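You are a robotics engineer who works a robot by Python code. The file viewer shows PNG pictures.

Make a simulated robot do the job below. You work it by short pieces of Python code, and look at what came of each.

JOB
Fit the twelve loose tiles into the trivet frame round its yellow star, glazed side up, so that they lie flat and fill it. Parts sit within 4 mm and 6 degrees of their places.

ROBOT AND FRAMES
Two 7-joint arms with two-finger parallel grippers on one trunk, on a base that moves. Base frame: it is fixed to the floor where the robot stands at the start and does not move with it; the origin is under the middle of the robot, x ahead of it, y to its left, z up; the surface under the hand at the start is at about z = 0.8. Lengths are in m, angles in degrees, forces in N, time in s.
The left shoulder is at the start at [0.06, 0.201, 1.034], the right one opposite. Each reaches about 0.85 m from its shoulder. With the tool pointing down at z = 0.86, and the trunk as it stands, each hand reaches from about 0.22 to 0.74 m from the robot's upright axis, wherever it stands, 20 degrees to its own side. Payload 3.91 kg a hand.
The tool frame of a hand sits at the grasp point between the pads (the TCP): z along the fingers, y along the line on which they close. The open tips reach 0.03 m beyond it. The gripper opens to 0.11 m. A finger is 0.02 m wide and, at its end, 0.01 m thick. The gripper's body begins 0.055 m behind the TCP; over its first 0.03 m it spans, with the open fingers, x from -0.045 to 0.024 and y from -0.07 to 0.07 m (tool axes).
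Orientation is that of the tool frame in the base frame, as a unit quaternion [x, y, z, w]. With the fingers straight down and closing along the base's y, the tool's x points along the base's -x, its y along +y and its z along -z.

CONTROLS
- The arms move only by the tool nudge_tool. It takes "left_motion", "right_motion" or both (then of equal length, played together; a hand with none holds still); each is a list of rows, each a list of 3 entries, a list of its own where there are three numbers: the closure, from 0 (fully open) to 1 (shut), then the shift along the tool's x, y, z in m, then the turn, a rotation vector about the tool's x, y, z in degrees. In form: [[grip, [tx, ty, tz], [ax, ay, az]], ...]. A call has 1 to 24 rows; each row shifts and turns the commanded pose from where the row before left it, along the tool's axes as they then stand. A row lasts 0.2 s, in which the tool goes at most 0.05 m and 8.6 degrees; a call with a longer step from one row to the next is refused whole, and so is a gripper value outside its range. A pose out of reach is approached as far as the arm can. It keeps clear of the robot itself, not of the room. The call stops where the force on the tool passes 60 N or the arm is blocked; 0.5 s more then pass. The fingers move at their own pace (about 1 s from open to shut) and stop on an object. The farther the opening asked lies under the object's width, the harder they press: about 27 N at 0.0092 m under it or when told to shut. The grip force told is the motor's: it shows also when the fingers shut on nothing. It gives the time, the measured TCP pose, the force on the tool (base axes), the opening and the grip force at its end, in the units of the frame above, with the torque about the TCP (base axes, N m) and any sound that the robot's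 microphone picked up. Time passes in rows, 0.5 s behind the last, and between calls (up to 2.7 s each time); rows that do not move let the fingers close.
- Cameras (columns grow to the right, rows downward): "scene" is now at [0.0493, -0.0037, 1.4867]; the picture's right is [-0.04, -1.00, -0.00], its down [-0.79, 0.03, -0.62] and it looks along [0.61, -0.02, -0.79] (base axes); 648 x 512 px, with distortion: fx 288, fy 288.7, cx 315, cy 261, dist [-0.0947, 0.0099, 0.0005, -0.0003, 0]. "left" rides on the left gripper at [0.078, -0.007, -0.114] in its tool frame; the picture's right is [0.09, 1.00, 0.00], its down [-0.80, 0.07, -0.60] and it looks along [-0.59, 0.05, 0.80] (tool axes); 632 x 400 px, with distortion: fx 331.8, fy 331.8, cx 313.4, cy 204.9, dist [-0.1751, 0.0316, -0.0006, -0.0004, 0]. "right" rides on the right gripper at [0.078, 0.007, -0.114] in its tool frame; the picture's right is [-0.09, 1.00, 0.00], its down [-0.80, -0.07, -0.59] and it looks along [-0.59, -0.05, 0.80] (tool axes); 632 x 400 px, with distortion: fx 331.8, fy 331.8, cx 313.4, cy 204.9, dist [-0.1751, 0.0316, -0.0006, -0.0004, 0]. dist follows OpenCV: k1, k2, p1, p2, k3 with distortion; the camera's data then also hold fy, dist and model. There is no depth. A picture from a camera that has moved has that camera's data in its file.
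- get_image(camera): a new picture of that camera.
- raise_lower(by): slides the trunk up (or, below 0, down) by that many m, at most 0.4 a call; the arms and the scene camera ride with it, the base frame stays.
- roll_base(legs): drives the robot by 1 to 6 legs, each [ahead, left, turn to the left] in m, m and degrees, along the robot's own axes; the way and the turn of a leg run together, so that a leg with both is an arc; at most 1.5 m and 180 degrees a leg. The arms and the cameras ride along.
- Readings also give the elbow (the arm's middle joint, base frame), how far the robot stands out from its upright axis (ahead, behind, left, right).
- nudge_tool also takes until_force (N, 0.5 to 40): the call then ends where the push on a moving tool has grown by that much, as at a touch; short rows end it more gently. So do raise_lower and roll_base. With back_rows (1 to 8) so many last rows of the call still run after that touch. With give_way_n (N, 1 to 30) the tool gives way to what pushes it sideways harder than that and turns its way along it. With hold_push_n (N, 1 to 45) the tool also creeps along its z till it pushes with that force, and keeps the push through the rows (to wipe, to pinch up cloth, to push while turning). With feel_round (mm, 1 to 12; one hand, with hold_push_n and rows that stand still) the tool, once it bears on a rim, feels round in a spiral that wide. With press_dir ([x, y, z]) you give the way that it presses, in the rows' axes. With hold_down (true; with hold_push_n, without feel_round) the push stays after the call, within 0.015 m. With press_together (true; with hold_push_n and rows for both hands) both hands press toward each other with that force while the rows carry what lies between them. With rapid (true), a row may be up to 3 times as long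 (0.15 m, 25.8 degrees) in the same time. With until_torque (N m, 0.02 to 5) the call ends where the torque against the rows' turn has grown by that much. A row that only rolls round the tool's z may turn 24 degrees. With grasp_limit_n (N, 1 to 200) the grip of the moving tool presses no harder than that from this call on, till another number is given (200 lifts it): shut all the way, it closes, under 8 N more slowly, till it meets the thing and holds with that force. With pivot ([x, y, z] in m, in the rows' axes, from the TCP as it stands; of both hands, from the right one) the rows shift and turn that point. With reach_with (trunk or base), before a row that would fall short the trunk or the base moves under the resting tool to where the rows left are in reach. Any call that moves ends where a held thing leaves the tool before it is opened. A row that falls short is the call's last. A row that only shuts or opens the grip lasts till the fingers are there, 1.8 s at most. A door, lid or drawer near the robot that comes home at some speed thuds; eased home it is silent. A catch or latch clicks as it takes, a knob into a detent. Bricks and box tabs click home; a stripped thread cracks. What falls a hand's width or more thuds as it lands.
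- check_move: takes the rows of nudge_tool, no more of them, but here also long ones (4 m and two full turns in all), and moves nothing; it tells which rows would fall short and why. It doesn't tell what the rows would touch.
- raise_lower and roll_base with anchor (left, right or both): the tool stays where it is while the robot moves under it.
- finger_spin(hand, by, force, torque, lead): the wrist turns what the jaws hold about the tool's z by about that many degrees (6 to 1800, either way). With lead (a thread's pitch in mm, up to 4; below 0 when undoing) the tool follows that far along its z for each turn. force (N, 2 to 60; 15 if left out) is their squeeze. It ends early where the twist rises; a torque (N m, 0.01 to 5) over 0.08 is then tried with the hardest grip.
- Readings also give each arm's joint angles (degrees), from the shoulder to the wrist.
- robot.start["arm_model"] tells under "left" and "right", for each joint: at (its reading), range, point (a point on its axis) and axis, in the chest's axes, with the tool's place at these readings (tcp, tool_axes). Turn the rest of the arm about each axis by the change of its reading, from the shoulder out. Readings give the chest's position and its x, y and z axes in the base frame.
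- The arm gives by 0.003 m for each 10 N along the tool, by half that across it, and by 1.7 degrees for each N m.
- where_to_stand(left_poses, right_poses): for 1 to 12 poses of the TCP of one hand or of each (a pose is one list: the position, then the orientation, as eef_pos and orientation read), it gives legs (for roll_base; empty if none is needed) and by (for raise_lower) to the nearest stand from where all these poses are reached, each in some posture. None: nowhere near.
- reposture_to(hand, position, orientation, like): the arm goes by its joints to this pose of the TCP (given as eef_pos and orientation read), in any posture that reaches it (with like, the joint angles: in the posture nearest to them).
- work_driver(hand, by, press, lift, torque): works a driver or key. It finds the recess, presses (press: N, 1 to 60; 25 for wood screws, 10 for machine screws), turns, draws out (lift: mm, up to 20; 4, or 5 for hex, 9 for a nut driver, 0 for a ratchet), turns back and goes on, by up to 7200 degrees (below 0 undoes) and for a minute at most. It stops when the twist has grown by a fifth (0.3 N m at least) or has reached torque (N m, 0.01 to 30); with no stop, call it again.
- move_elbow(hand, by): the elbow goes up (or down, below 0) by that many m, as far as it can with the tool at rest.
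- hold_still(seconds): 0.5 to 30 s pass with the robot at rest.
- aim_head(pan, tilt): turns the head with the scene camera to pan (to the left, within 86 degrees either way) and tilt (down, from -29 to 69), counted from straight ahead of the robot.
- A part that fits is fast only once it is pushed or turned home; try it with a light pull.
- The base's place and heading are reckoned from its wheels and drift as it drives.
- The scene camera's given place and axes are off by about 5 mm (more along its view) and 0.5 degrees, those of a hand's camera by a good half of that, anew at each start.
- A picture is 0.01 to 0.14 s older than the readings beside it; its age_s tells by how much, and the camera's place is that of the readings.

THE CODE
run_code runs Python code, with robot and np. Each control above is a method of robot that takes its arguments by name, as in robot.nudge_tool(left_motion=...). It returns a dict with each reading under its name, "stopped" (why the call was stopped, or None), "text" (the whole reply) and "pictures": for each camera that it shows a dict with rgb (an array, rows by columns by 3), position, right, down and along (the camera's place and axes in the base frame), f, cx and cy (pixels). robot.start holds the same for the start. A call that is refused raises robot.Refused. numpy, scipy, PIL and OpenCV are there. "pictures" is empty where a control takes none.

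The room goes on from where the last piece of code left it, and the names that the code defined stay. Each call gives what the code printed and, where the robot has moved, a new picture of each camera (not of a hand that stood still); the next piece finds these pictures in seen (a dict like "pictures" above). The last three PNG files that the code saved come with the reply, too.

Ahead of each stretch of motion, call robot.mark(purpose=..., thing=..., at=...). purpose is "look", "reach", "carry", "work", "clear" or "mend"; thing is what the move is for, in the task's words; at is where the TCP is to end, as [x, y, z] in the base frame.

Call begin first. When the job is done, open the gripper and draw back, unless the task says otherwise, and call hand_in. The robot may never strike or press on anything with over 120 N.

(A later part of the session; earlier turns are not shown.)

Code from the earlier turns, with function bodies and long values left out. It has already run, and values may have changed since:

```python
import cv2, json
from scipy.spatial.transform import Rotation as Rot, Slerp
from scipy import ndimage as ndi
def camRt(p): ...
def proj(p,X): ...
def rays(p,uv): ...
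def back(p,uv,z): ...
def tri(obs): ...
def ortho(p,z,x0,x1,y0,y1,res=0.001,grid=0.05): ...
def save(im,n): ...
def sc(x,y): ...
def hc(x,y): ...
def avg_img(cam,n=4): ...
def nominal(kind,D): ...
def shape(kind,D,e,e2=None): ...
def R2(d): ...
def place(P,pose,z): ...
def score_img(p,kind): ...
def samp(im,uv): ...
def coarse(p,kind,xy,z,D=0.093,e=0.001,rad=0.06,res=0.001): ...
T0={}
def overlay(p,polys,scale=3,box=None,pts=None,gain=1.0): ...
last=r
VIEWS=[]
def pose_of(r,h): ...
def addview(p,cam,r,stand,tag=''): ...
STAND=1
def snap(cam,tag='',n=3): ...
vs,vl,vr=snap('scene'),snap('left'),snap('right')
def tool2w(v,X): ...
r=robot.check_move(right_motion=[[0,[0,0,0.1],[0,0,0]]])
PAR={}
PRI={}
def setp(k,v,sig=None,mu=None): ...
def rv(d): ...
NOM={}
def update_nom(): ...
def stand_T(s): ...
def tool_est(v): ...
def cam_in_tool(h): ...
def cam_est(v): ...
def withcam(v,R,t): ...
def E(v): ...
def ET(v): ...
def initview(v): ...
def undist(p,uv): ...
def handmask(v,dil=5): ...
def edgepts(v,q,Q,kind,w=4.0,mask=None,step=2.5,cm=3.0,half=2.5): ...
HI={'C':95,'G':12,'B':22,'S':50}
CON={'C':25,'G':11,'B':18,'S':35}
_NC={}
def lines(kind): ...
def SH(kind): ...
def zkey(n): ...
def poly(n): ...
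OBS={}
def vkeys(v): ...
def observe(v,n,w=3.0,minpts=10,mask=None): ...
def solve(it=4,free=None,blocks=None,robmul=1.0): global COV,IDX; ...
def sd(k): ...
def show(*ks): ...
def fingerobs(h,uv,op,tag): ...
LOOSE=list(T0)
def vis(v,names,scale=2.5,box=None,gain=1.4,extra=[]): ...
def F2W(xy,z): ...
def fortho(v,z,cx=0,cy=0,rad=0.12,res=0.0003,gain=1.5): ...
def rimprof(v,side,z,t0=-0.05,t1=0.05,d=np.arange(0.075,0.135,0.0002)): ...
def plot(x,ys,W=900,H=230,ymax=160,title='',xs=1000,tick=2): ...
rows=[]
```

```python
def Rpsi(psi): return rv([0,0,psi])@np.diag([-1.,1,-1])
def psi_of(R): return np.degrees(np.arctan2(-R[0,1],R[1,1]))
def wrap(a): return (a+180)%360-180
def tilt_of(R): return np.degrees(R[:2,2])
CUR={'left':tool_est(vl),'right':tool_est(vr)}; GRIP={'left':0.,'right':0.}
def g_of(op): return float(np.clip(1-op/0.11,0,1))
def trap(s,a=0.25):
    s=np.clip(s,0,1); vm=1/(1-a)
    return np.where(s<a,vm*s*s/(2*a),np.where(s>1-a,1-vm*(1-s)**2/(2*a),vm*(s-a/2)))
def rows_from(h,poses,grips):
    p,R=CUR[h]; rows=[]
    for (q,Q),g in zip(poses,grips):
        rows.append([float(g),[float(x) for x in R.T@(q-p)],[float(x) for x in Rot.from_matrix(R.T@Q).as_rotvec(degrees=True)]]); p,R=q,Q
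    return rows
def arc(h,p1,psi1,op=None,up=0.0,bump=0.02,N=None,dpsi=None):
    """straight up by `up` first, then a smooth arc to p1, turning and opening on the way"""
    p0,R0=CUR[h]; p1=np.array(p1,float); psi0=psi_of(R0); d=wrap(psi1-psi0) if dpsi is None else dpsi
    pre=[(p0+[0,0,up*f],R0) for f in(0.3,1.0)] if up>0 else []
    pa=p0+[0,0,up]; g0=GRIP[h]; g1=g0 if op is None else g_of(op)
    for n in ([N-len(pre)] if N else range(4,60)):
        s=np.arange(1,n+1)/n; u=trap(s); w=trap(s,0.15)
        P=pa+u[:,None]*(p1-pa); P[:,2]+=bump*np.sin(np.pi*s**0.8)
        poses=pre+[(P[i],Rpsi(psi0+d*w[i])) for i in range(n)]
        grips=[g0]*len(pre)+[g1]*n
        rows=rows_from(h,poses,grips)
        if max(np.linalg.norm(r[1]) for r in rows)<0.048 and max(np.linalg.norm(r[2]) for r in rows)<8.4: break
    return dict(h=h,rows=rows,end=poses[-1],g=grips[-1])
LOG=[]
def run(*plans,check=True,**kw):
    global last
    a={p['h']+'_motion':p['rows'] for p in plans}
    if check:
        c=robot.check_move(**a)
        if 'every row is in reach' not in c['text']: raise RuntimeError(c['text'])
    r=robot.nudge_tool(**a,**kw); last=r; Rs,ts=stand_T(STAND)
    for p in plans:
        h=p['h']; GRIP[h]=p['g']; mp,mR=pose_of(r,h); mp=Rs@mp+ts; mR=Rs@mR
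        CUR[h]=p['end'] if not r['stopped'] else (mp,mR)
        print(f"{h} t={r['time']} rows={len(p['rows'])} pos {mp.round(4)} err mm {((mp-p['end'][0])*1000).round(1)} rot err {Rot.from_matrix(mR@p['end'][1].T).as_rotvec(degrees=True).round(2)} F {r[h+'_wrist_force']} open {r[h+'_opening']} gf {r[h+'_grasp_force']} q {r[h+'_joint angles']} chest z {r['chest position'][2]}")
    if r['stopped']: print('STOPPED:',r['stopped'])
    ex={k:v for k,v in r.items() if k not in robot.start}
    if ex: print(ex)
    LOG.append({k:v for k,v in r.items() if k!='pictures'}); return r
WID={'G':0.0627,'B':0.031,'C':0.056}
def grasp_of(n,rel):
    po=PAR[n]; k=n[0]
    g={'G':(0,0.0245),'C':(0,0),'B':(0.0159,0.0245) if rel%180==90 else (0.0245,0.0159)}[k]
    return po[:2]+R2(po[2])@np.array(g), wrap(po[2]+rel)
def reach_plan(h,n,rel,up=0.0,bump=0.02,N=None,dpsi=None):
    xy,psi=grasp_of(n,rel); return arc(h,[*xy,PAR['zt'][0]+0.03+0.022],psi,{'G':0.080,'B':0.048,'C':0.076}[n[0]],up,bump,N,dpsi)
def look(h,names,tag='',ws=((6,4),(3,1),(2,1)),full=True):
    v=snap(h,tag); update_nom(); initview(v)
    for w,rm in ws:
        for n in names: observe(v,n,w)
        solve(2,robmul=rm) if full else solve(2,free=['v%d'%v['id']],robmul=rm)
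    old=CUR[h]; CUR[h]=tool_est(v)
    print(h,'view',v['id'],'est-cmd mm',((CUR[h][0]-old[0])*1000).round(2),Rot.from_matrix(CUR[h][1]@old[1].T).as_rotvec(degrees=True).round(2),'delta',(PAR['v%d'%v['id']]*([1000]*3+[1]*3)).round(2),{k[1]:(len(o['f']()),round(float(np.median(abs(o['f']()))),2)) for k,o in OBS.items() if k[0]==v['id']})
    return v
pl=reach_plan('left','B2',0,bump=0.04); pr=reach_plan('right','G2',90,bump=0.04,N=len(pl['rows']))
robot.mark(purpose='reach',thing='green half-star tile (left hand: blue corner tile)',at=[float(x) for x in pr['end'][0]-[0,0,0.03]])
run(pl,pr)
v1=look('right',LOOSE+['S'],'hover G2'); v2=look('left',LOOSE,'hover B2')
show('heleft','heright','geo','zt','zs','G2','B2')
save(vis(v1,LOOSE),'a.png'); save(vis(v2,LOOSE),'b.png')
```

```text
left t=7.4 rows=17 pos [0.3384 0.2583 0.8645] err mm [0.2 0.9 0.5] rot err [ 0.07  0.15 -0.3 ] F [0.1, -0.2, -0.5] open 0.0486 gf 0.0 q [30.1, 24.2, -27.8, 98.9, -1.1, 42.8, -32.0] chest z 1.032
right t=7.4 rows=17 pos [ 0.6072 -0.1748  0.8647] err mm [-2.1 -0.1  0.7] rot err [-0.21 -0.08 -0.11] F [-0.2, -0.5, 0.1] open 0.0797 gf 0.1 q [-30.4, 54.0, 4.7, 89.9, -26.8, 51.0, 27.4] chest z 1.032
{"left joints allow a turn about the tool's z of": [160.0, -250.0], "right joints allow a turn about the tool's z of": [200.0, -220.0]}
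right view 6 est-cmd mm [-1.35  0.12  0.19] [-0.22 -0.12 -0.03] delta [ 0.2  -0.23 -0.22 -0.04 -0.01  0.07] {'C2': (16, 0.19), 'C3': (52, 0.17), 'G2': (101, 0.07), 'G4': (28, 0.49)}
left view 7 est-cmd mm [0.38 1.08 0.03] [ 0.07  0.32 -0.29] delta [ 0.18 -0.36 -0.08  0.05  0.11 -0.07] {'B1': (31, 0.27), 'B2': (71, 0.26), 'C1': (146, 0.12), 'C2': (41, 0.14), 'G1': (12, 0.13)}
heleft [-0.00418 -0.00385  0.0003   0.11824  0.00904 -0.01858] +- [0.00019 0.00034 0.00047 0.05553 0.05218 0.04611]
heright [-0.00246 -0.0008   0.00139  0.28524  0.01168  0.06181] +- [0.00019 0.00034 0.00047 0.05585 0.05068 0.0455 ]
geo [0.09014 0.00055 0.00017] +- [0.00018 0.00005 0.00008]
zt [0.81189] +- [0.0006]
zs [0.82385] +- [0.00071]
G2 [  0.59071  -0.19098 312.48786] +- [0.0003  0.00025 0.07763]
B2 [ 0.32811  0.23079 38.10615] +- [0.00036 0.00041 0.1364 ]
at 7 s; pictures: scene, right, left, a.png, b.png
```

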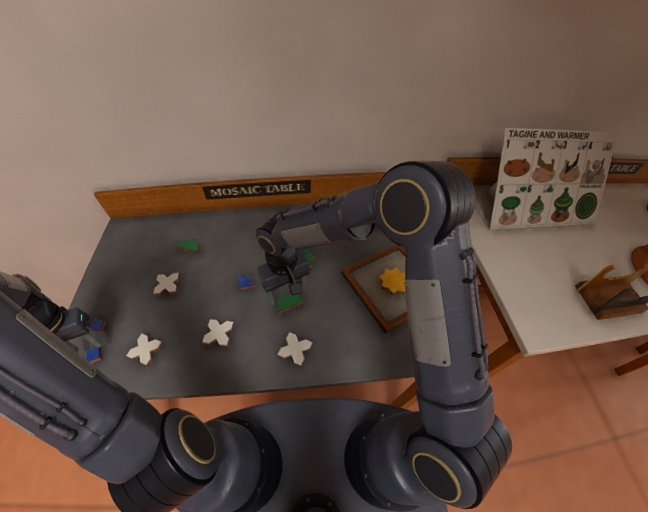

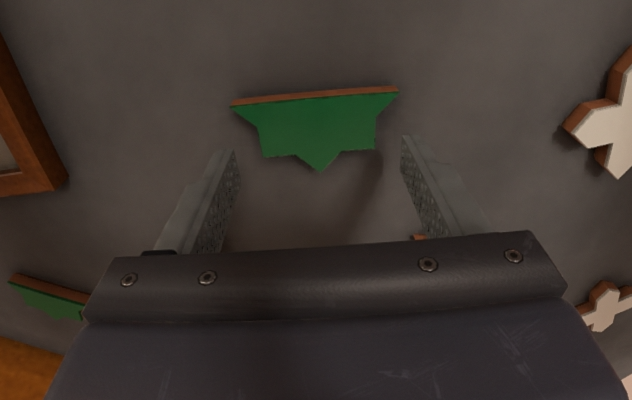

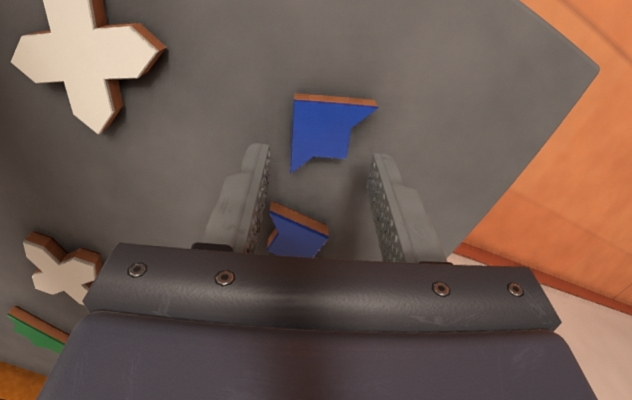

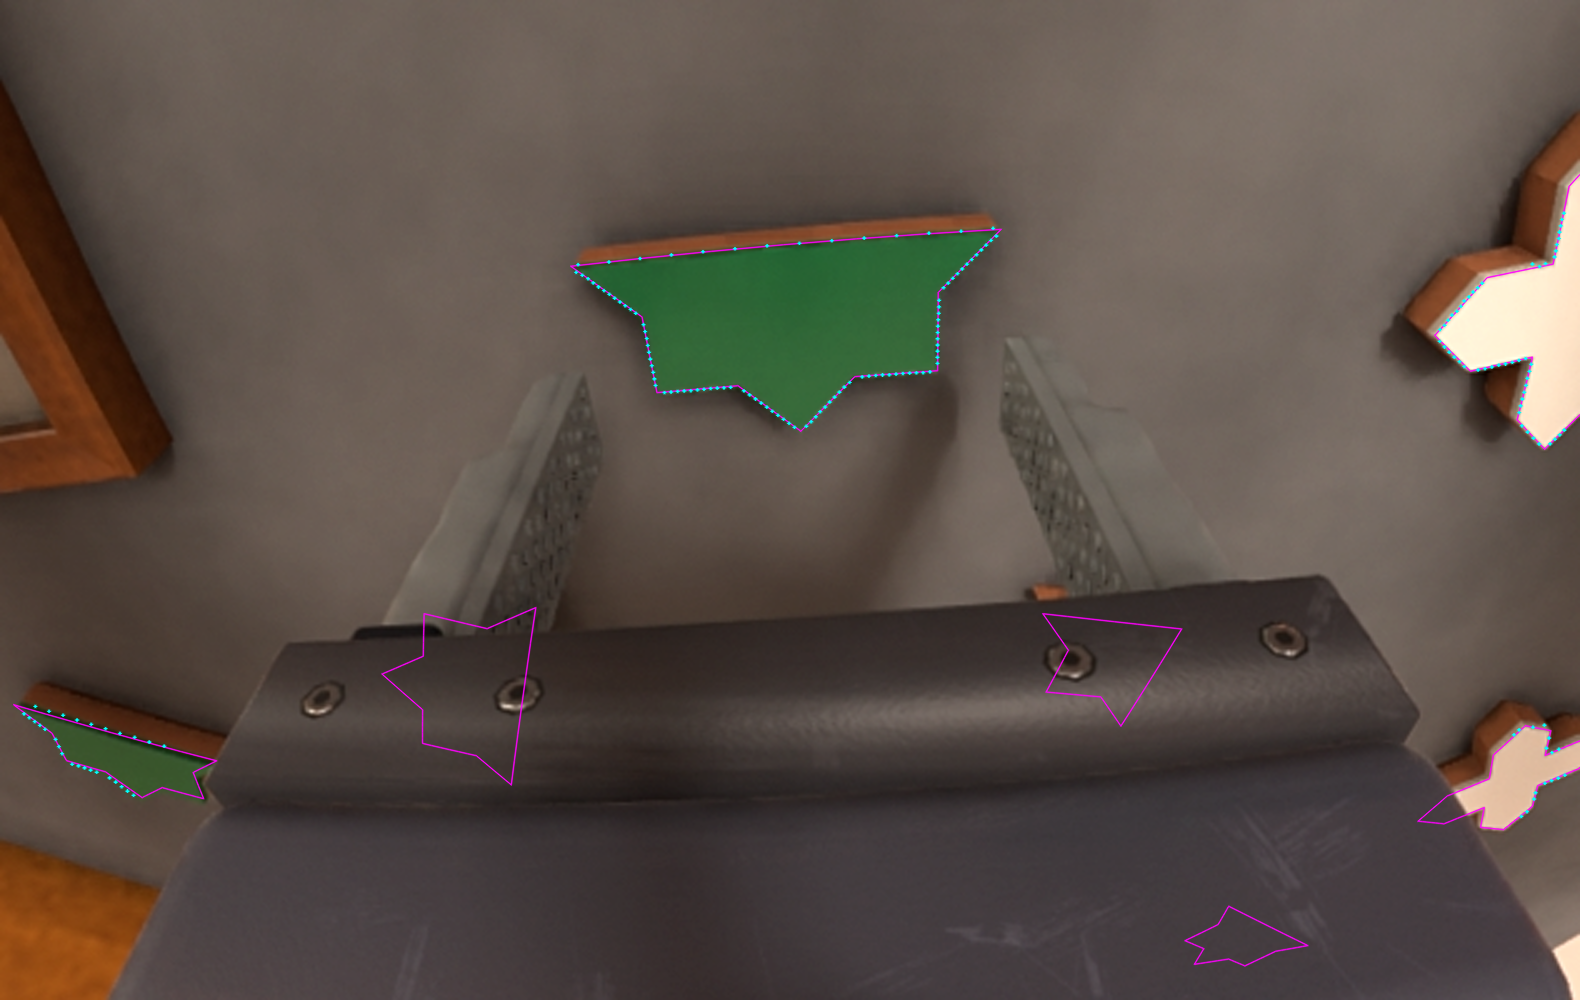

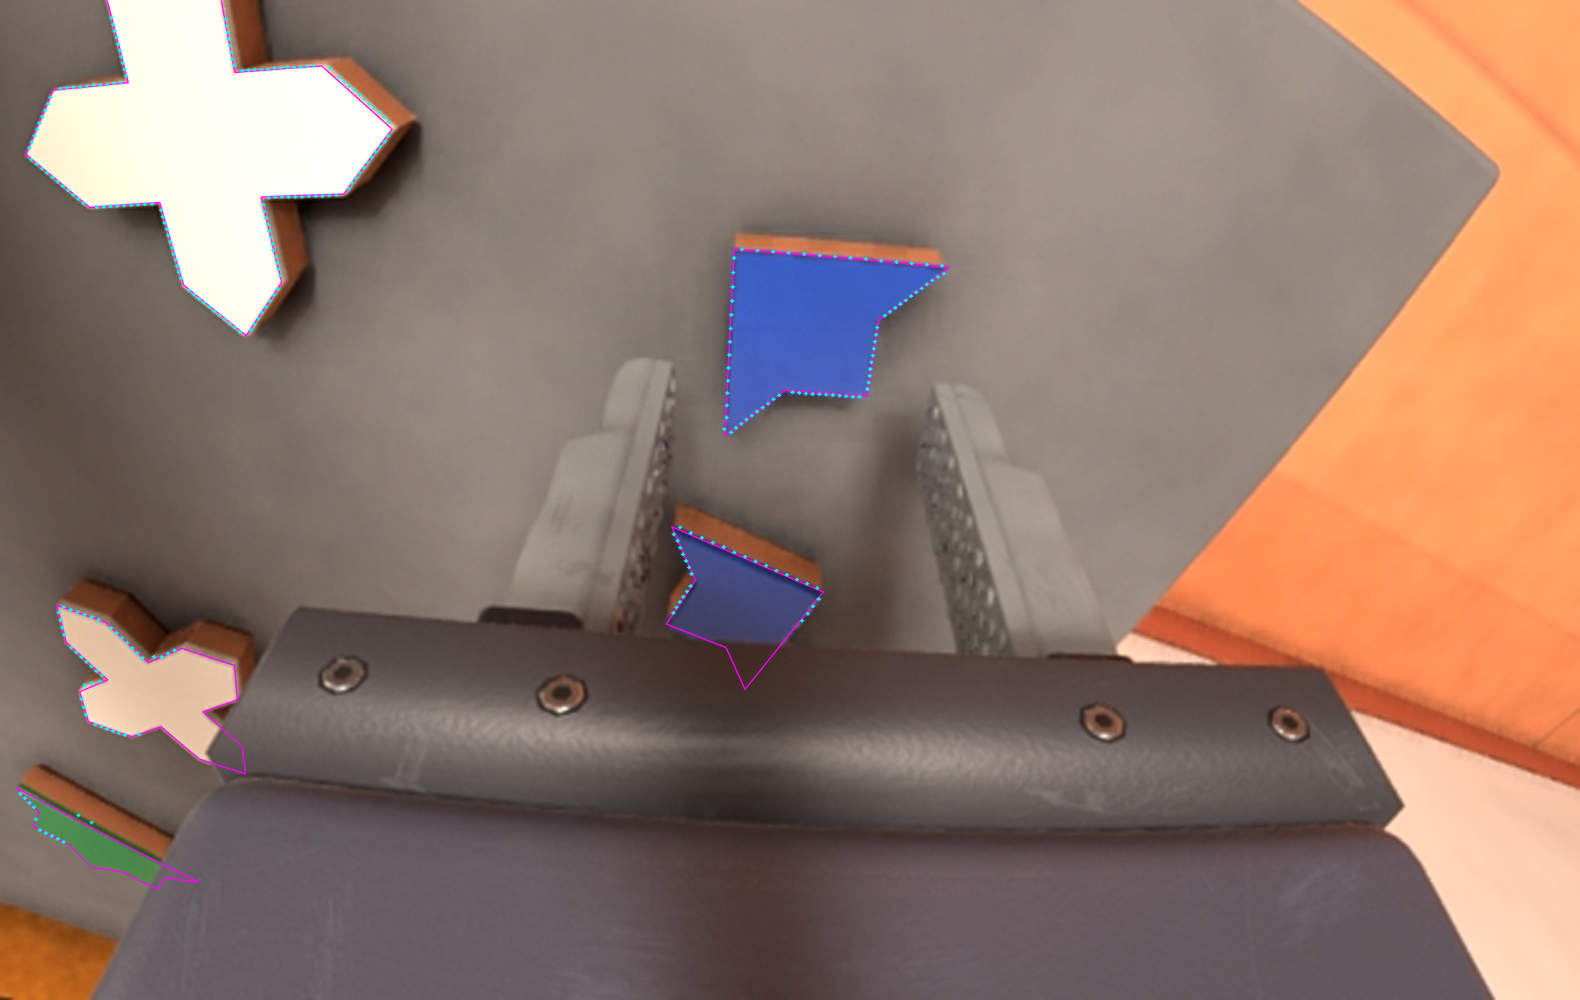

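```python
for k in 'CGBS': setp('gl'+k,0.001,0.001)
def observe(v,n,w=3.0,minpts=10,mask=None):
    if 'mask' not in v: v['mask']=handmask(v)
    q=E(v); Q=poly(n); R,t=cam_est(v); Y=(Q.mean(0)-t)@R.T
    OBS.pop((v['id'],n),None)
    if Y[2]<0.05 or np.hypot(Y[0],Y[1])/Y[2]>1.25: return 0
    e=edgepts(v,q,Q,n[0],w,v['mask'] if mask is None else mask)
    if len(e)<minpts: return 0
    mkobs(v,n,e[:,1:3],e[:,0].astype(int),e[:,3]); return len(e)
def edge_res(kind,Dl,X,idx,s,cam):
    N,c=lines(kind); sl=np.maximum(0,(Dl*N[idx]).sum(1)); a=sl*s
    return (((X*N[idx]).sum(1)-c[idx])*s-PAR['bias'+cam+kind][0]-PAR['gl'+kind][0]*a)/np.sqrt(1+(a*0.001)**2)
def mkobs(v,n,uv,idx,s):
    d=undist(v,uv); zk=zkey(n)
    def f():
        R,t=cam_est(v); D=d@R; D=D[:,:2]/D[:,2:]; X=t[:2]+D*(PAR[zk][0]-t[2])
        po=PAR[n]; M=R2(po[2]); return edge_res(n[0],D@M,(X-po[:2])@M,idx,s,v['cam'])
    OBS[(v['id'],n)]=dict(f=f,keys=vkeys(v)+[n,zk,'geo','bias'+v['cam']+n[0],'gl'+n[0]],sig=0.35,rob=0.35,uv=uv,idx=idx,s=s)
for v in VIEWS:
    for n in LOOSE+['S']: observe(v,n,2.5,minpts=7)
solve(5)
show('heleft','heright','geo','zt','zs','S','G2','B2','B4','tip')
print({k:round(float(PAR[k][0]),4) for k in PAR if k.startswith('bias') or k.startswith('gl')})
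print({k:(len(o['f']()),round(float(np.median(abs(o['f']()))),2)) for k,o in OBS.items() if k[0] in(4,5,6,7)})
def low(n,dz): return (poly(n)-[0,0,dz],(0,255,0))
save(overlay(E(v2),[poly('C1'),low('C1',0.012),poly('C2'),low('C2',0.012)],5,(0,0,200,310),gain=1.1),'a.png')
save(overlay(E(v2),[poly('B2'),low('B2',0.012),poly('B1'),low('B1',0.012)],8,(240,80,400,260),gain=1.3),'b.png')
save(overlay(E(v1),[poly('C3'),low('C3',0.012)],8,(540,40,632,190),gain=1.1),'c.png')
```

```text
heleft [-0.00406 -0.0036   0.00037  0.03032  0.0447  -0.01544] +- [0.00018 0.00034 0.00047 0.05377 0.05009 0.04545]
heright [-0.00254 -0.00044  0.00141  0.15429 -0.00831  0.01887] +- [0.00018 0.00034 0.00046 0.05307 0.0485  0.04488]
geo [0.08999 0.00051 0.00057] +- [0.00015 0.00005 0.00007]
zt [0.81225] +- [0.0006]
zs [0.82397] +- [0.00071]
S [ 0.72966 -0.44806 42.28681] +- [0.00045 0.00033 0.12971]
G2 [  0.59038  -0.19093 312.41373] +- [0.0003  0.00024 0.06777]
B2 [ 0.32843  0.23056 38.15749] +- [0.00035 0.0004  0.11194]
B4 [  0.95252  -0.36099 241.35102] +- [0.00171 0.00106 2.74117]
tip [0.02989 0.00987] +- [0.00048 0.00008]
{'biassceneC': 0.1485, 'biassceneG': -0.0533, 'biassceneB': 0.0425, 'biassceneS': 0.0469, 'biasleftC': 0.1671, 'biasleftG': -0.0508, 'biasleftB': 0.0477, 'biasleftS': 0.0228, 'biasrightC': 0.168, 'biasrightG': -0.0383, 'biasrightB': 0.068, 'biasrightS': 0.0808, 'glC': 0.0001, 'glG': 0.0022, 'glB': 0.0023, 'glS': 0.001}
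{(4, 'B3'): (36, 0.05), (4, 'C2'): (40, 0.11), (4, 'C3'): (27, 0.08), (4, 'G2'): (47, 0.05), (4, 'G3'): (38, 0.13), (4, 'S'): (50, 0.08), (5, 'B3'): (22, 0.07), (5, 'C4'): (27, 0.06), (5, 'G2'): (39, 0.06), (5, 'S'): (60, 0.05), (6, 'C2'): (15, 0.15), (6, 'C3'): (59, 0.2), (6, 'G2'): (102, 0.07), (6, 'G4'): (28, 0.16), (7, 'B1'): (31, 0.08), (7, 'B2'): (71, 0.05), (7, 'C1'): (147, 0.11), (7, 'C2'): (41, 0.17), (7, 'G1'): (15, 0.18)}
at 7 s; pictures: a.png, b.png, c.png
```

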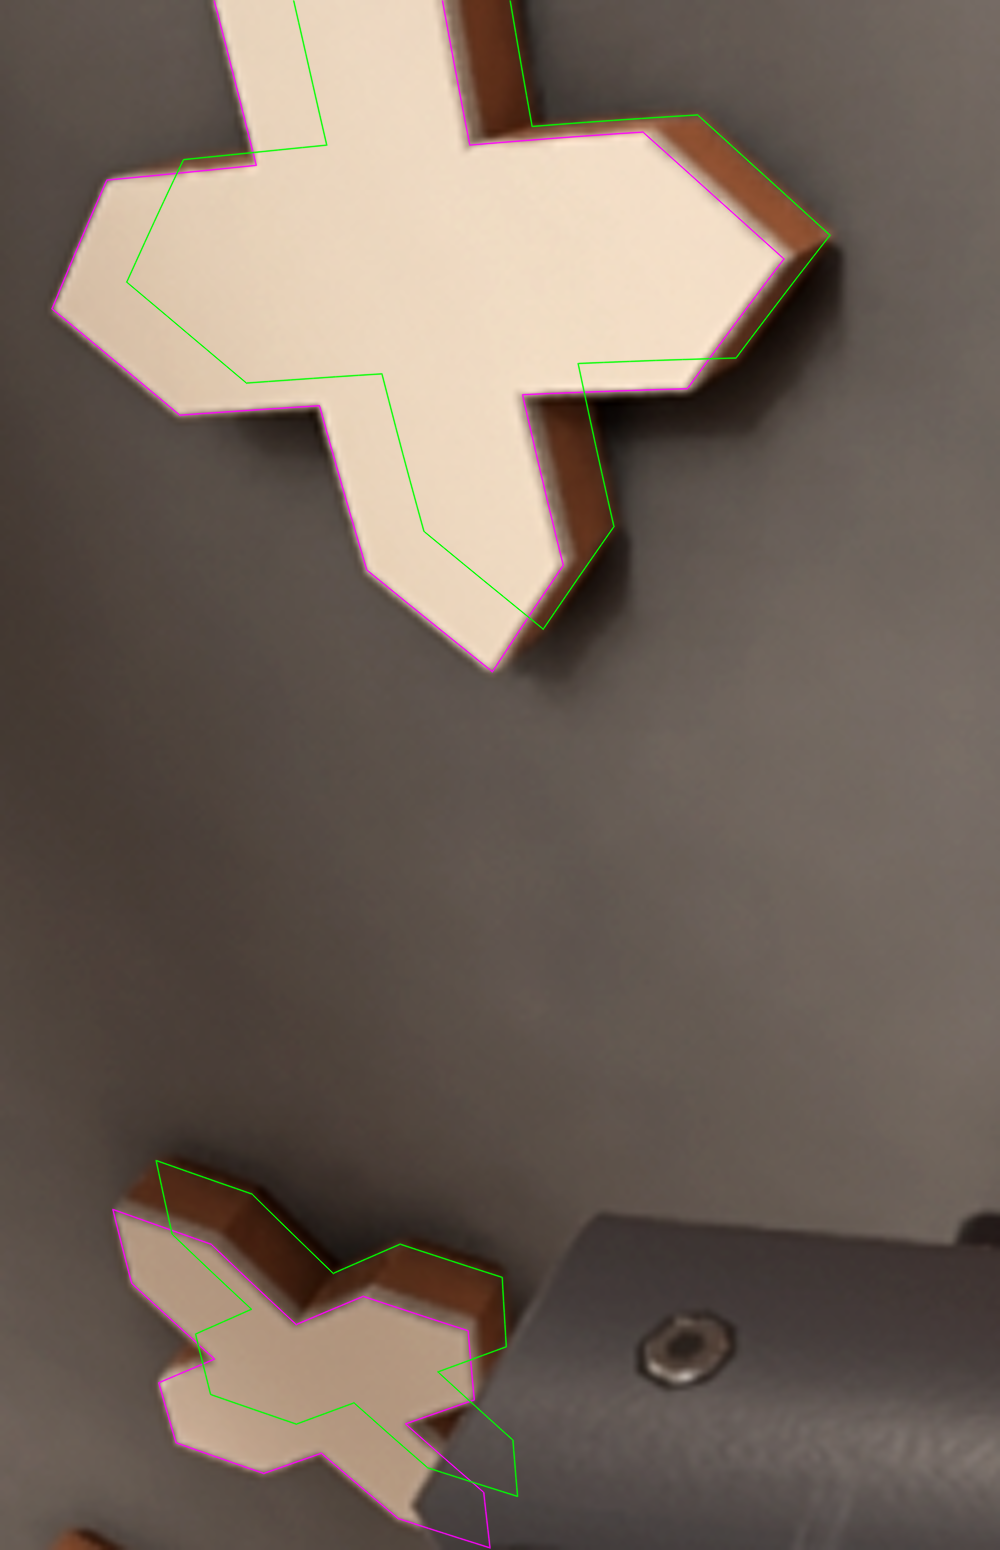

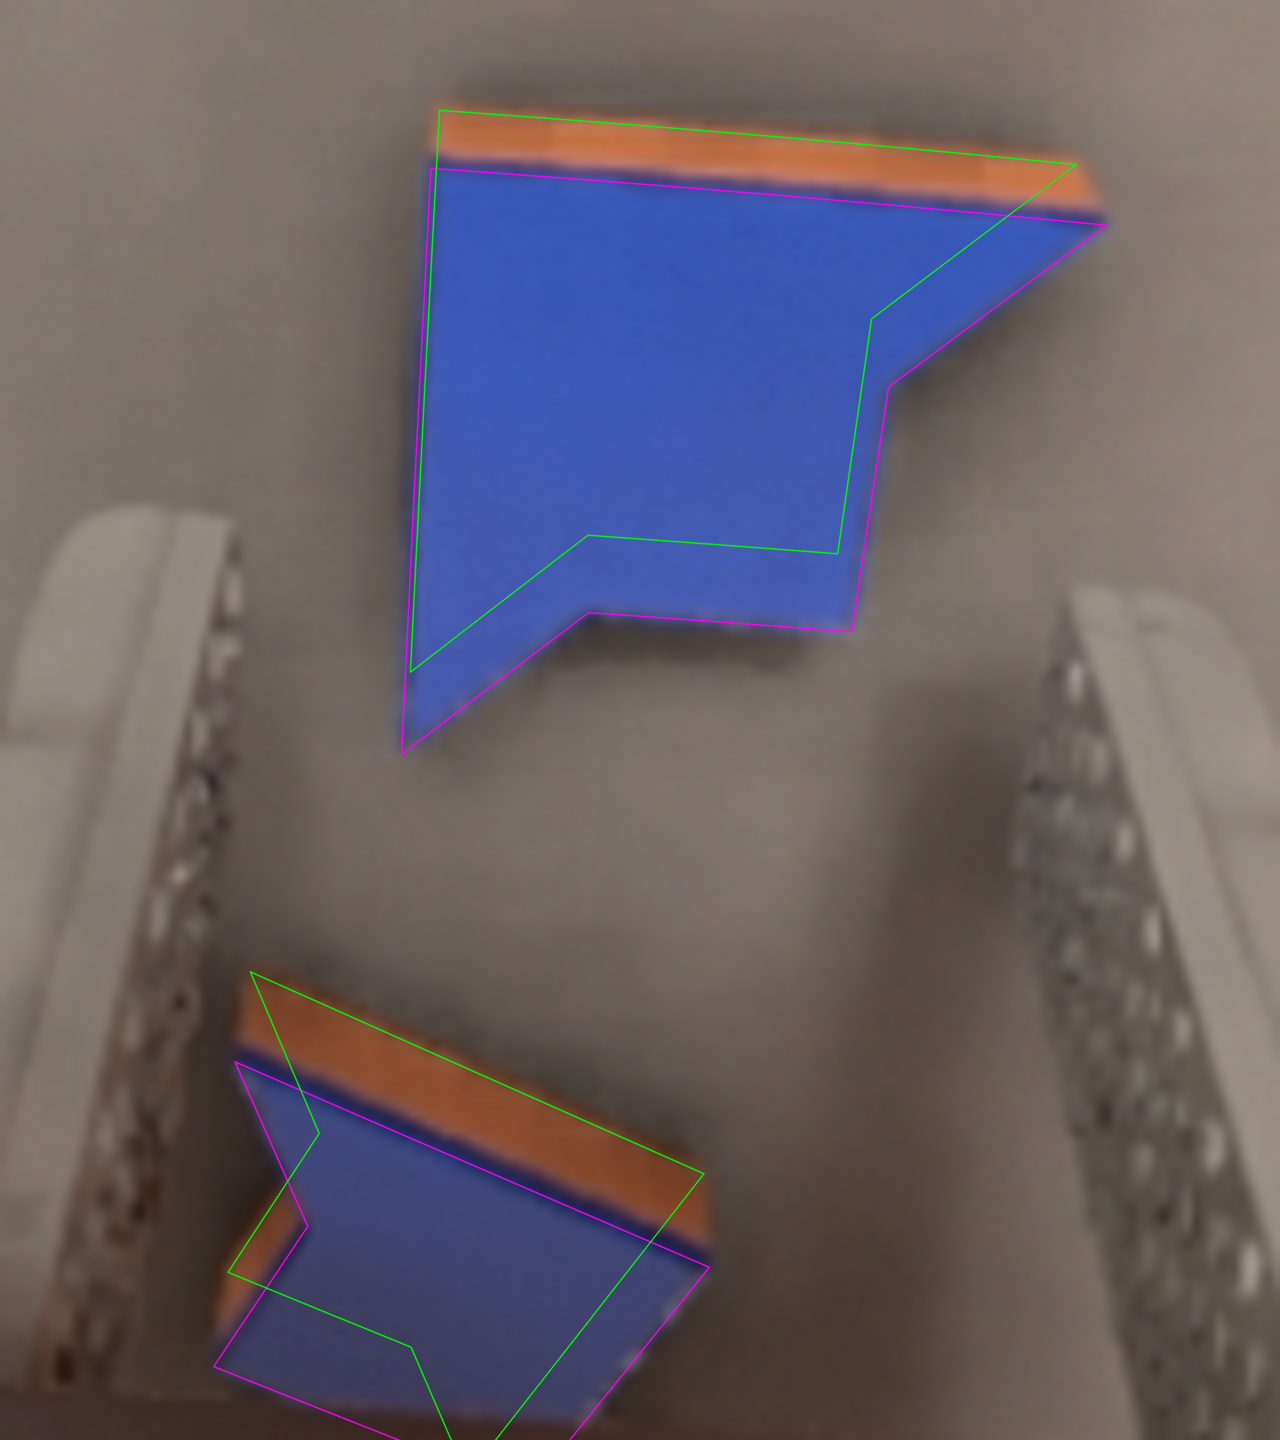

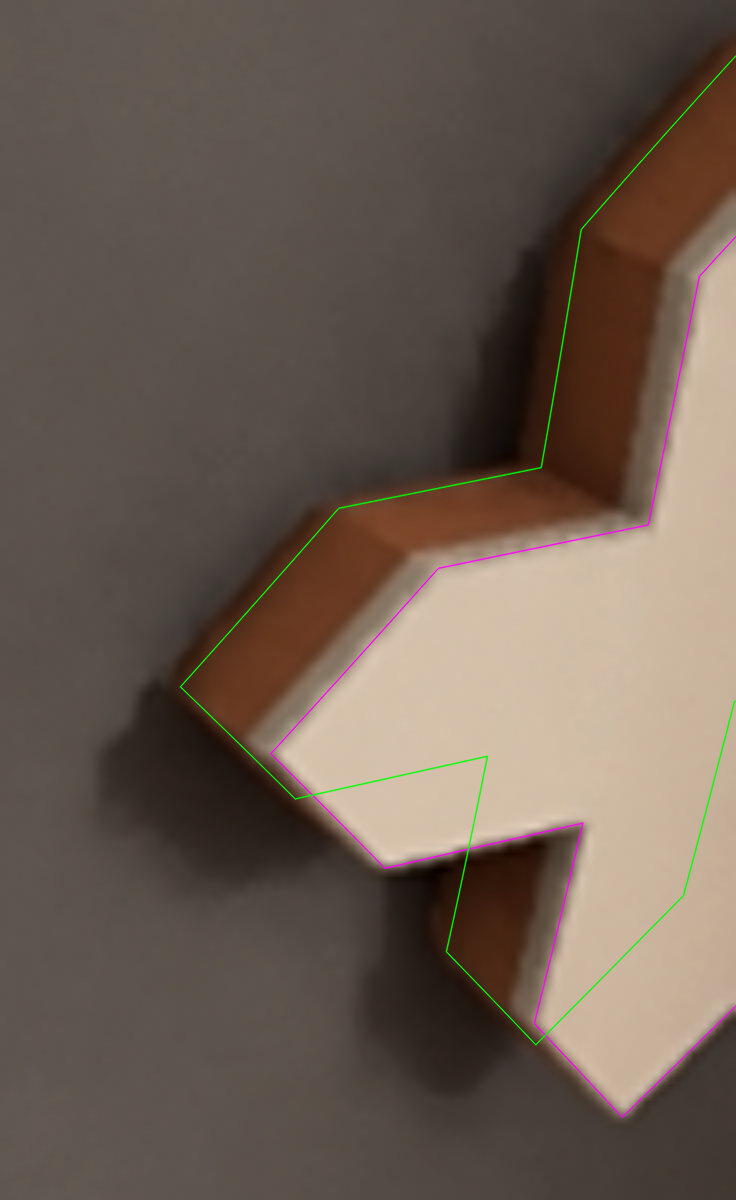

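```python
setp('geo',[0.09,0.0005,0.0005],[.00002,.00001,.00001]); solve(2); show('zt','zs','S','G2')
TH=0.014
def line_plan(h,p1,R1,fr=(0.3,0.7,0.93,1.0),lat=None,g_end=None,extra=0):
    p0,R0=CUR[h]; p1=np.array(p1,float); lat=lat or [min(1,f*1.6) for f in fr]
    rvv=Rot.from_matrix(R1@R0.T).as_rotvec(degrees=True)
    poses=[(p0+(p1-p0)*[l,l,f],rv(rvv*l)@R0) for f,l in zip(fr,lat)]; grips=[GRIP[h]]*len(poses)
    poses+= [poses[-1]]*extra; grips+=[GRIP[h]]*extra
    if g_end is not None: poses.append(poses[-1]); grips.append(g_end)
    return dict(h=h,rows=rows_from(h,poses,grips),end=poses[-1],g=grips[-1])
HELD={'left':None,'right':None}; HB={}
def held_T(key):
    p,R=HB[key]; a=PAR[key]; c=HB[key+'c']; Rn=rv(a[3:])@R
    return p+a[:3]+R@c-Rn@c,Rn
def held_poly(key,dz=0):
    p,R=held_T(key); P=SH(key[0]); return np.c_[P,np.full(len(P),-dz)]@R.T+p
def set_held(h,n):
    tp,tR=CUR[h]; po=PAR[n]; key=n+'h'; HELD[h]=key
    HB[key]=(tR.T@(np.array([po[0],po[1],PAR[zkey(n)][0]])-tp),tR.T@rv([0,0,po[2]])); HB[key+'c']=np.array({'G':(0,.022,0),'B':(.018,.018,0),'C':(0,0,0)}[n[0]],float)
    setp(key,np.zeros(6),[.002,.002,.0015,1.5,1.0,2.])
def observe_held(v,key,w=3.0):
    m=handmask(v,3.5); q=ET(v); e=edgepts(v,q,held_poly(key),key[0],w,m)
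    d=undist(v,e[:,1:3]); idx=e[:,0].astype(int); s=e[:,3]
    def f():
        R,t=cam_in_tool(v['cam']); p,Rh=held_T(key); D=d@R@Rh; t=(t-p)@Rh; D=D[:,:2]/D[:,2:]
        return edge_res(key[0],D,t[:2]-D*t[2],idx,s,v['cam'])
    OBS[(v['id'],key)]=dict(f=f,keys=['he'+v['cam'],key,'geo','bias'+v['cam']+key[0],'gl'+key[0]],sig=0.35,rob=0.35,uv=e[:,1:3],idx=idx,s=s); return len(e)
def prism_mask(q,top,bot,shape_):
    m=np.zeros(shape_,np.uint8); n=len(top); a=proj(q,top); b=proj(q,bot)
    if max(np.abs(a).max(),np.abs(b).max())>3000: return m
    for Q in [a,b]+[np.array([a[i],a[(i+1)%n],b[(i+1)%n],b[i]]) for i in range(n)]: cv2.fillPoly(m,[np.round(Q).astype(np.int32)],1)
    return m
def look(h,names,tag='',ws=((6,6),(3,2),(2,1))):
    v=snap(h,tag); update_nom(); initview(v); key=HELD[h]; v['held']=key; vk='v%d'%v['id']
    v['mask']=handmask(v)
    if key:
        for w,rm in ws:
            observe_held(v,key,w); solve(3,free=[key],blocks=[(v['id'],key)],robmul=rm)
        v['mask']=v['mask']|(ndi.distance_transform_edt(prism_mask(ET(v),held_poly(key),held_poly(key,TH),v['mask'].shape)==0)<=5)
        for k in [k for k in OBS if k[1]==key and k[0]!=v['id']]: OBS.pop(k)
    for w,rm in ws:
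        for n in names: observe(v,n,w)
        fr=[vk]+[n for n in names if (v['id'],n) in OBS]
        solve(3,free=fr,robmul=rm)
    solve(2)
    old=CUR[h]; CUR[h]=tool_est(v)
    print(h,'view',v['id'],'est-cmd mm',((CUR[h][0]-old[0])*1000).round(2),Rot.from_matrix(CUR[h][1]@old[1].T).as_rotvec(degrees=True).round(2),'delta',(PAR[vk]*([1000]*3+[1]*3)).round(2),{k[1]:(len(o['f']()),round(float(np.median(abs(o['f']()))),2)) for k,o in OBS.items() if k[0]==v['id']})
    if key:
        p,R=held_T(key); print(' held',(PAR[key]*([1000]*3+[1]*3)).round(2),'+-',(sd(key)*([1000]*3+[1]*3)).round(2),'grip depth mm',round((PAR['tip'][0]-(p+R@HB[key+'c'])[2])*1000,2))
    return v
DEPTH={'G':0.009,'B':0.006,'C':0.006}; NAME={'G':'green half-star tile','B':'blue corner tile','C':'white cross tile'}
def grasp(h,n,rel,squeeze=0.006):
    xy,psi=grasp_of(n,rel); p1=[*xy,PAR['zt'][0]+PAR['tip'][0]-DEPTH[n[0]]]
    robot.mark(purpose='reach',thing=NAME[n[0]],at=[float(x) for x in p1])
    run(line_plan(h,p1,Rpsi(psi),g_end=g_of(WID[n[0]]-squeeze)))
    set_held(h,n); LOOSE.remove(n)
    return look(h,LOOSE,'grasp '+n)
def vish(v,names,scale=2.5,box=None,gain=1.4,extra=[]):
    ex=list(extra)
    if v.get('held'):
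        p,R=tool_est(v); ex.append((held_poly(v['held'])@R.T+p,(255,255,0)))
    return vis(v,names,scale,box,gain,ex)
v=grasp('right','G2',90)
save(vish(v,[],5,(170,80,470,260)),'a.png')
```

```text
zt [0.81219] +- [0.00058]
zs [0.82391] +- [0.00069]
S [ 0.7297  -0.44809 42.28529] +- [0.00044 0.00032 0.12968]
G2 [  0.59043  -0.19092 312.41843] +- [0.00029 0.00024 0.06783]
right t=9.4 rows=5 pos [ 0.609  -0.1753  0.8337] err mm [ 0.5 -0.9  0.6] rot err [ 0.17  0.19 -0.11] F [-0.4, 0.1, -0.1] open 0.0622 gf 15.7 q [-29.6, 57.4, 3.7, 90.4, -27.7, 46.7, 27.7] chest z 1.032
{"right joints allow a turn about the tool's z of": [200.0, -220.0]}
right view 8 est-cmd mm [-0.08 -0.22  0.78] [ 0.19  0.2  -0.06] delta [ 0.  0. -0.  0.  0.  0.] {'G2h': (76, 0.06)}
 held [-0.8  -0.19  0.83  0.02  0.16 -0.14] +- [0.23 0.13 0.56 0.46 0.18 0.21] grip depth mm 8.08
at 9 s; pictures: scene, right, a.png
```

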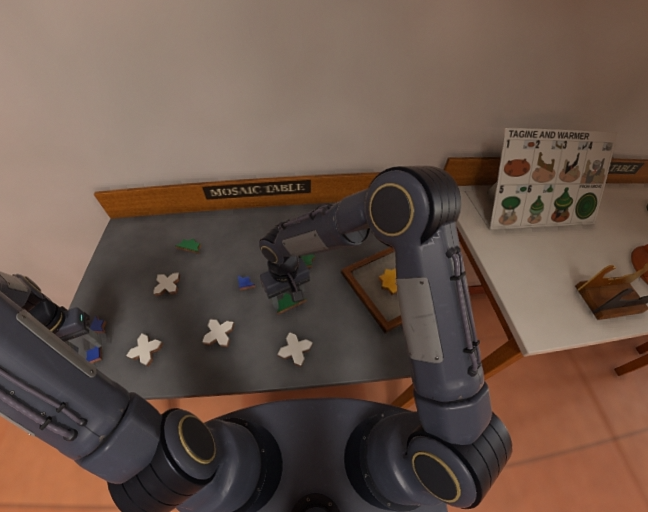

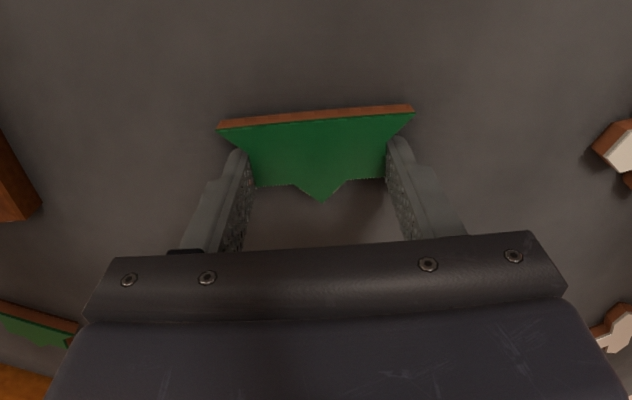

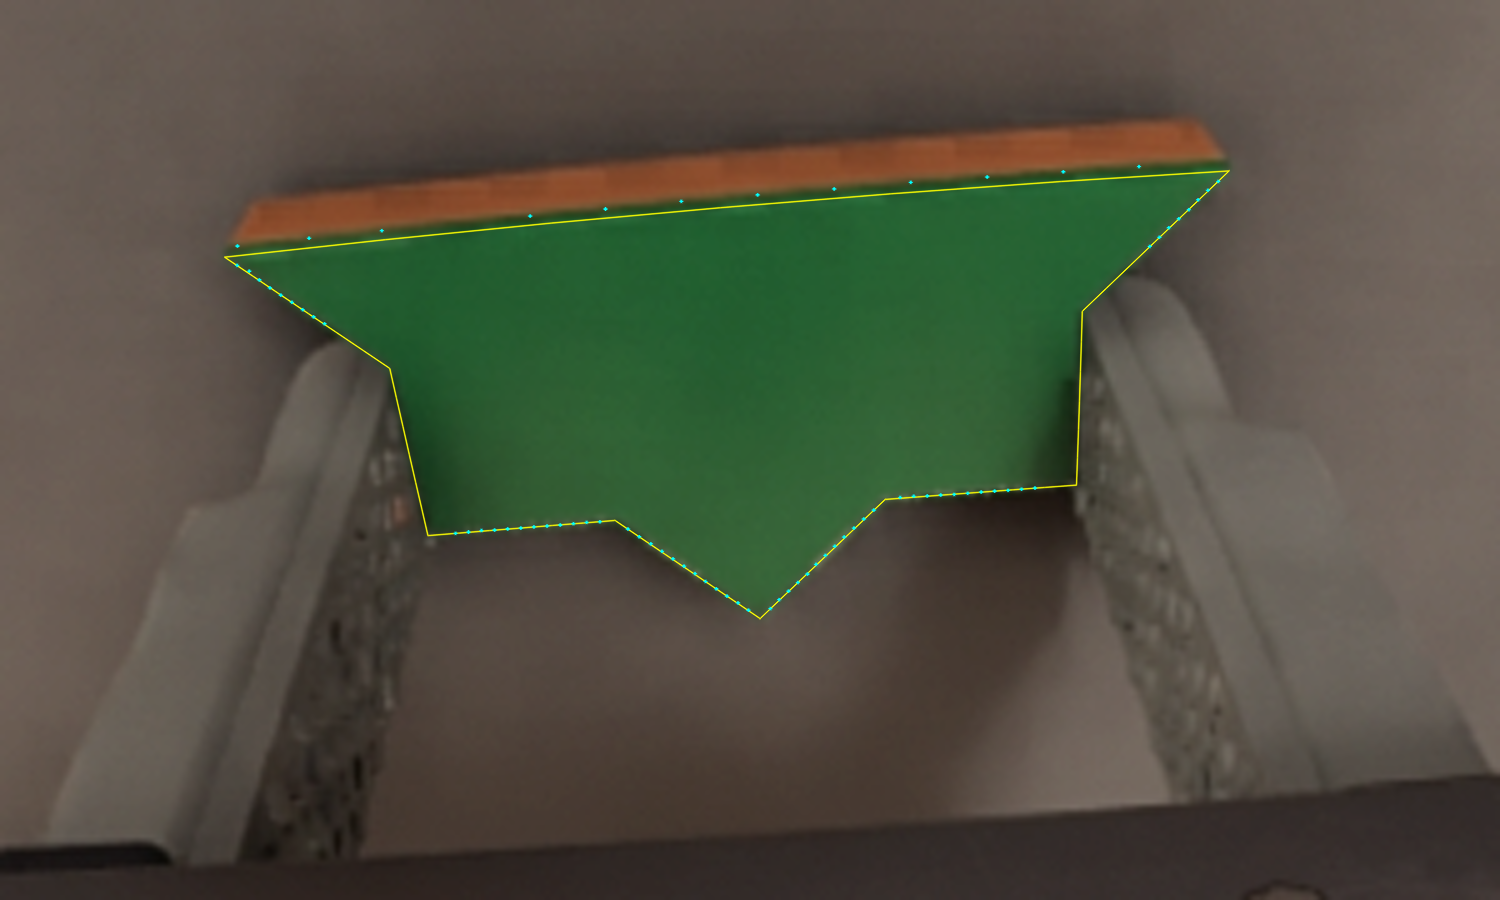

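```python
def flat_con(v):
    key=v['held']
    def f():
        tp,tR=tool_est(v); p,R=held_T(key); W=tR@R; c=tp+tR@(p+R@HB[key+'c'])
        return np.array([(c[2]-PAR['zt'][0])/0.0001,np.degrees(W[0,2])/0.1,np.degrees(W[1,2])/0.1])
    OBS[('flat',key+'f')]=dict(f=f,keys=vkeys(v)+[key,'zt'],sig=1,rob=50)
flat_con(v); solve(2); print(PAR['G2h'])
def look(h,names,tag='',ws=((6,6),(3,2),(2,1))):
    v=snap(h,tag); update_nom(); initview(v); key=HELD[h]; v['held']=key; vk='v%d'%v['id']
    v['mask']=handmask(v)
    if key:
        prev=[k for k in OBS if k[1]==key]; moved=True
        if prev:
            observe_held(v,key,4); rr=OBS[(v['id'],key)]['f'](); r0=OBS[prev[-1]]['f']()
            moved=np.percentile(abs(rr),60)>np.percentile(abs(r0),60)+0.15 or len(rr)<0.5*len(r0)
            if moved:
                print(' tile moved in hand? res',np.percentile(abs(rr),60).round(2),len(rr),len(r0),'before',(PAR[key]*([1000]*3+[1]*3)).round(2))
                for k in prev+[('flat',key+'f')]: OBS.pop(k,None)
                setp(key,PAR[key],[.0006,.0003,.0004,1.0,1.0,1.0])
        if moved:
            for w,rm in ws:
                observe_held(v,key,w); solve(3,free=[key],blocks=[(v['id'],key)],robmul=rm)
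        v['mask']=v['mask']|(ndi.distance_transform_edt(prism_mask(ET(v),held_poly(key),held_poly(key,TH),v['mask'].shape)==0)<=5)
    for w,rm in ws:
        for n in names: observe(v,n,w)
        fr=[vk]+[n for n in names if (v['id'],n) in OBS]
        solve(3,free=fr,robmul=rm)
    solve(2)
    old=CUR[h]; CUR[h]=tool_est(v)
    print(h,'view',v['id'],'est-cmd mm',((CUR[h][0]-old[0])*1000).round(2),Rot.from_matrix(CUR[h][1]@old[1].T).as_rotvec(degrees=True).round(2),'delta',(PAR[vk]*([1000]*3+[1]*3)).round(2),{k[1]:(len(o['f']()),round(float(np.median(abs(o['f']()))),2)) for k,o in OBS.items() if k[0]==v['id']})
    if key:
        p,R=held_T(key); print(' held',(PAR[key]*([1000]*3+[1]*3)).round(2),'grip depth mm',round((PAR['tip'][0]-(p+R@HB[key+'c'])[2])*1000,2))
    return v
def slot_nom(s,out=0.0):
    k=int(s[1]); M=R2(90*k)
    if s[0]=='H': return np.r_[M@[0.09+out,0],90*k+90]
    if s[0]=='Q': return np.r_[M@[0.09+out,0.09+out],90*k+180]
    return np.r_[M@[0.045+out,0.045+out],0]
def f2w_pose(a): return np.r_[R2(PAR['S'][2])@a[:2]+PAR['S'][:2],a[2]+PAR['S'][2]]
def w2f_pose(a): return np.r_[(a[:2]-PAR['S'][:2])@R2(PAR['S'][2]),a[2]-PAR['S'][2]]
def tool_for(h,fp,dz):
    a=f2w_pose(fp); p,R=held_T(HELD[h]); tR=rv([0,0,a[2]])@R.T
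    return np.array([a[0],a[1],PAR['zs'][0]+dz])-tR@p,tR
def held_state(h,fp):
    key=HELD[h]; tp,tR=CUR[h]; p,R=held_T(key); W=tR@R; c=HB[key+'c']; X=tp+tR@(p+R@c)
    a=w2f_pose(np.r_[X[:2],np.degrees(np.arctan2(W[1,0],W[0,0]))]); d=a[:2]-(fp[:2]+R2(fp[2])@c[:2])
    print(' tile vs aim (frame axes) mm',(d*1000).round(2),'deg',round(wrap(a[2]-fp[2]),2),'height mm',round((X[2]-PAR['zs'][0])*1000,2),'tilt',np.degrees(W[:2,2]).round(2))
    return d,wrap(a[2]-fp[2]),X[2]-PAR['zs'][0]
PLACED=[]; SLOT={}
def carry(h,fp,dz=0.018,bump=0.03,dpsi=None):
    p1,R1=tool_for(h,fp,dz); robot.mark(purpose='carry',thing=NAME[HELD[h][0]],at=[float(x) for x in tool_for(h,fp,0.006 if HELD[h][0]=='C' else 0)[0]])
    pl=arc(h,p1,psi_of(R1),None,up=0.028,bump=bump,dpsi=dpsi); run(pl)
    v=look(h,['S']+PLACED+LOOSE,'over slot'); held_state(h,fp); return v
def slotpoly(kind,fp): return (place(SH(kind),f2w_pose(fp),PAR['zs'][0]),(0,255,0))
def rimpoly(w=0.0905,dz=-0.008): return (F2W([(w,w),(-w,w),(-w,-w),(w,-w)],PAR['zs'][0]+dz),(0,200,255))
aim=slot_nom('H2',0.0003)
v=carry('right',aim); show('S','zs','zt','heright')
save(vish(v,['S'],extra=[slotpoly('G',aim),rimpoly(),rimpoly(0.1085)]),'a.png')
```

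```text
[-0.00079529 -0.00015922  0.00082783  0.25998041  0.02748425 -0.03610955]
right t=10.7 rows=12 pos [ 0.6229 -0.2348  0.8877] err mm [-57.6 258.2  24. ] rot err [ 0.36  0.02 -0.05] F [-0.7, 0.6, 0.3] open 0.0569 gf 0.1 q [-25.0, 45.1, 4.2, 97.5, -26.8, 50.2, 21.8] chest z 1.0326
STOPPED: stopped in row 5 (right hand): the held thing left the tool; the commanded pose is now the measured one
{"right joints allow a turn about the tool's z of": [220.0, -220.0], 'stopped in row 5 (right hand)': 'the held thing left the tool; the commanded pose is now the measured one'}
 tile moved in hand? res 1.45 6 76 before [-0.8  -0.16  0.83  0.26  0.03 -0.04]
right view 9 est-cmd mm [-0.05  0.2   0.5 ] [ 0.   -0.01  0.09] delta [-0.29  0.09  0.21  0.05  0.03  0.02] {'G2h': (6, 0.06), 'B4': (17, 0.08), 'C2': (19, 0.23)}
 held [-0.22 -0.16  0.99  0.48  0.19 -0.39] grip depth mm 7.77
 tile vs aim (frame axes) mm [130.7  230.09] deg 0.39 height mm 42.27 tilt [-0.18  0.12]
S [ 0.72989 -0.44833 42.27884] +- [0.00042 0.00031 0.12962]
zs [0.82404] +- [0.00066]
zt [0.81225] +- [0.00054]
heright [-0.00307 -0.00053  0.00131  0.17164 -0.01969 -0.0089 ] +- [0.00017 0.00031 0.00044 0.05053 0.04479 0.04246]
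at 11 s; pictures: scene, right, a.png
```

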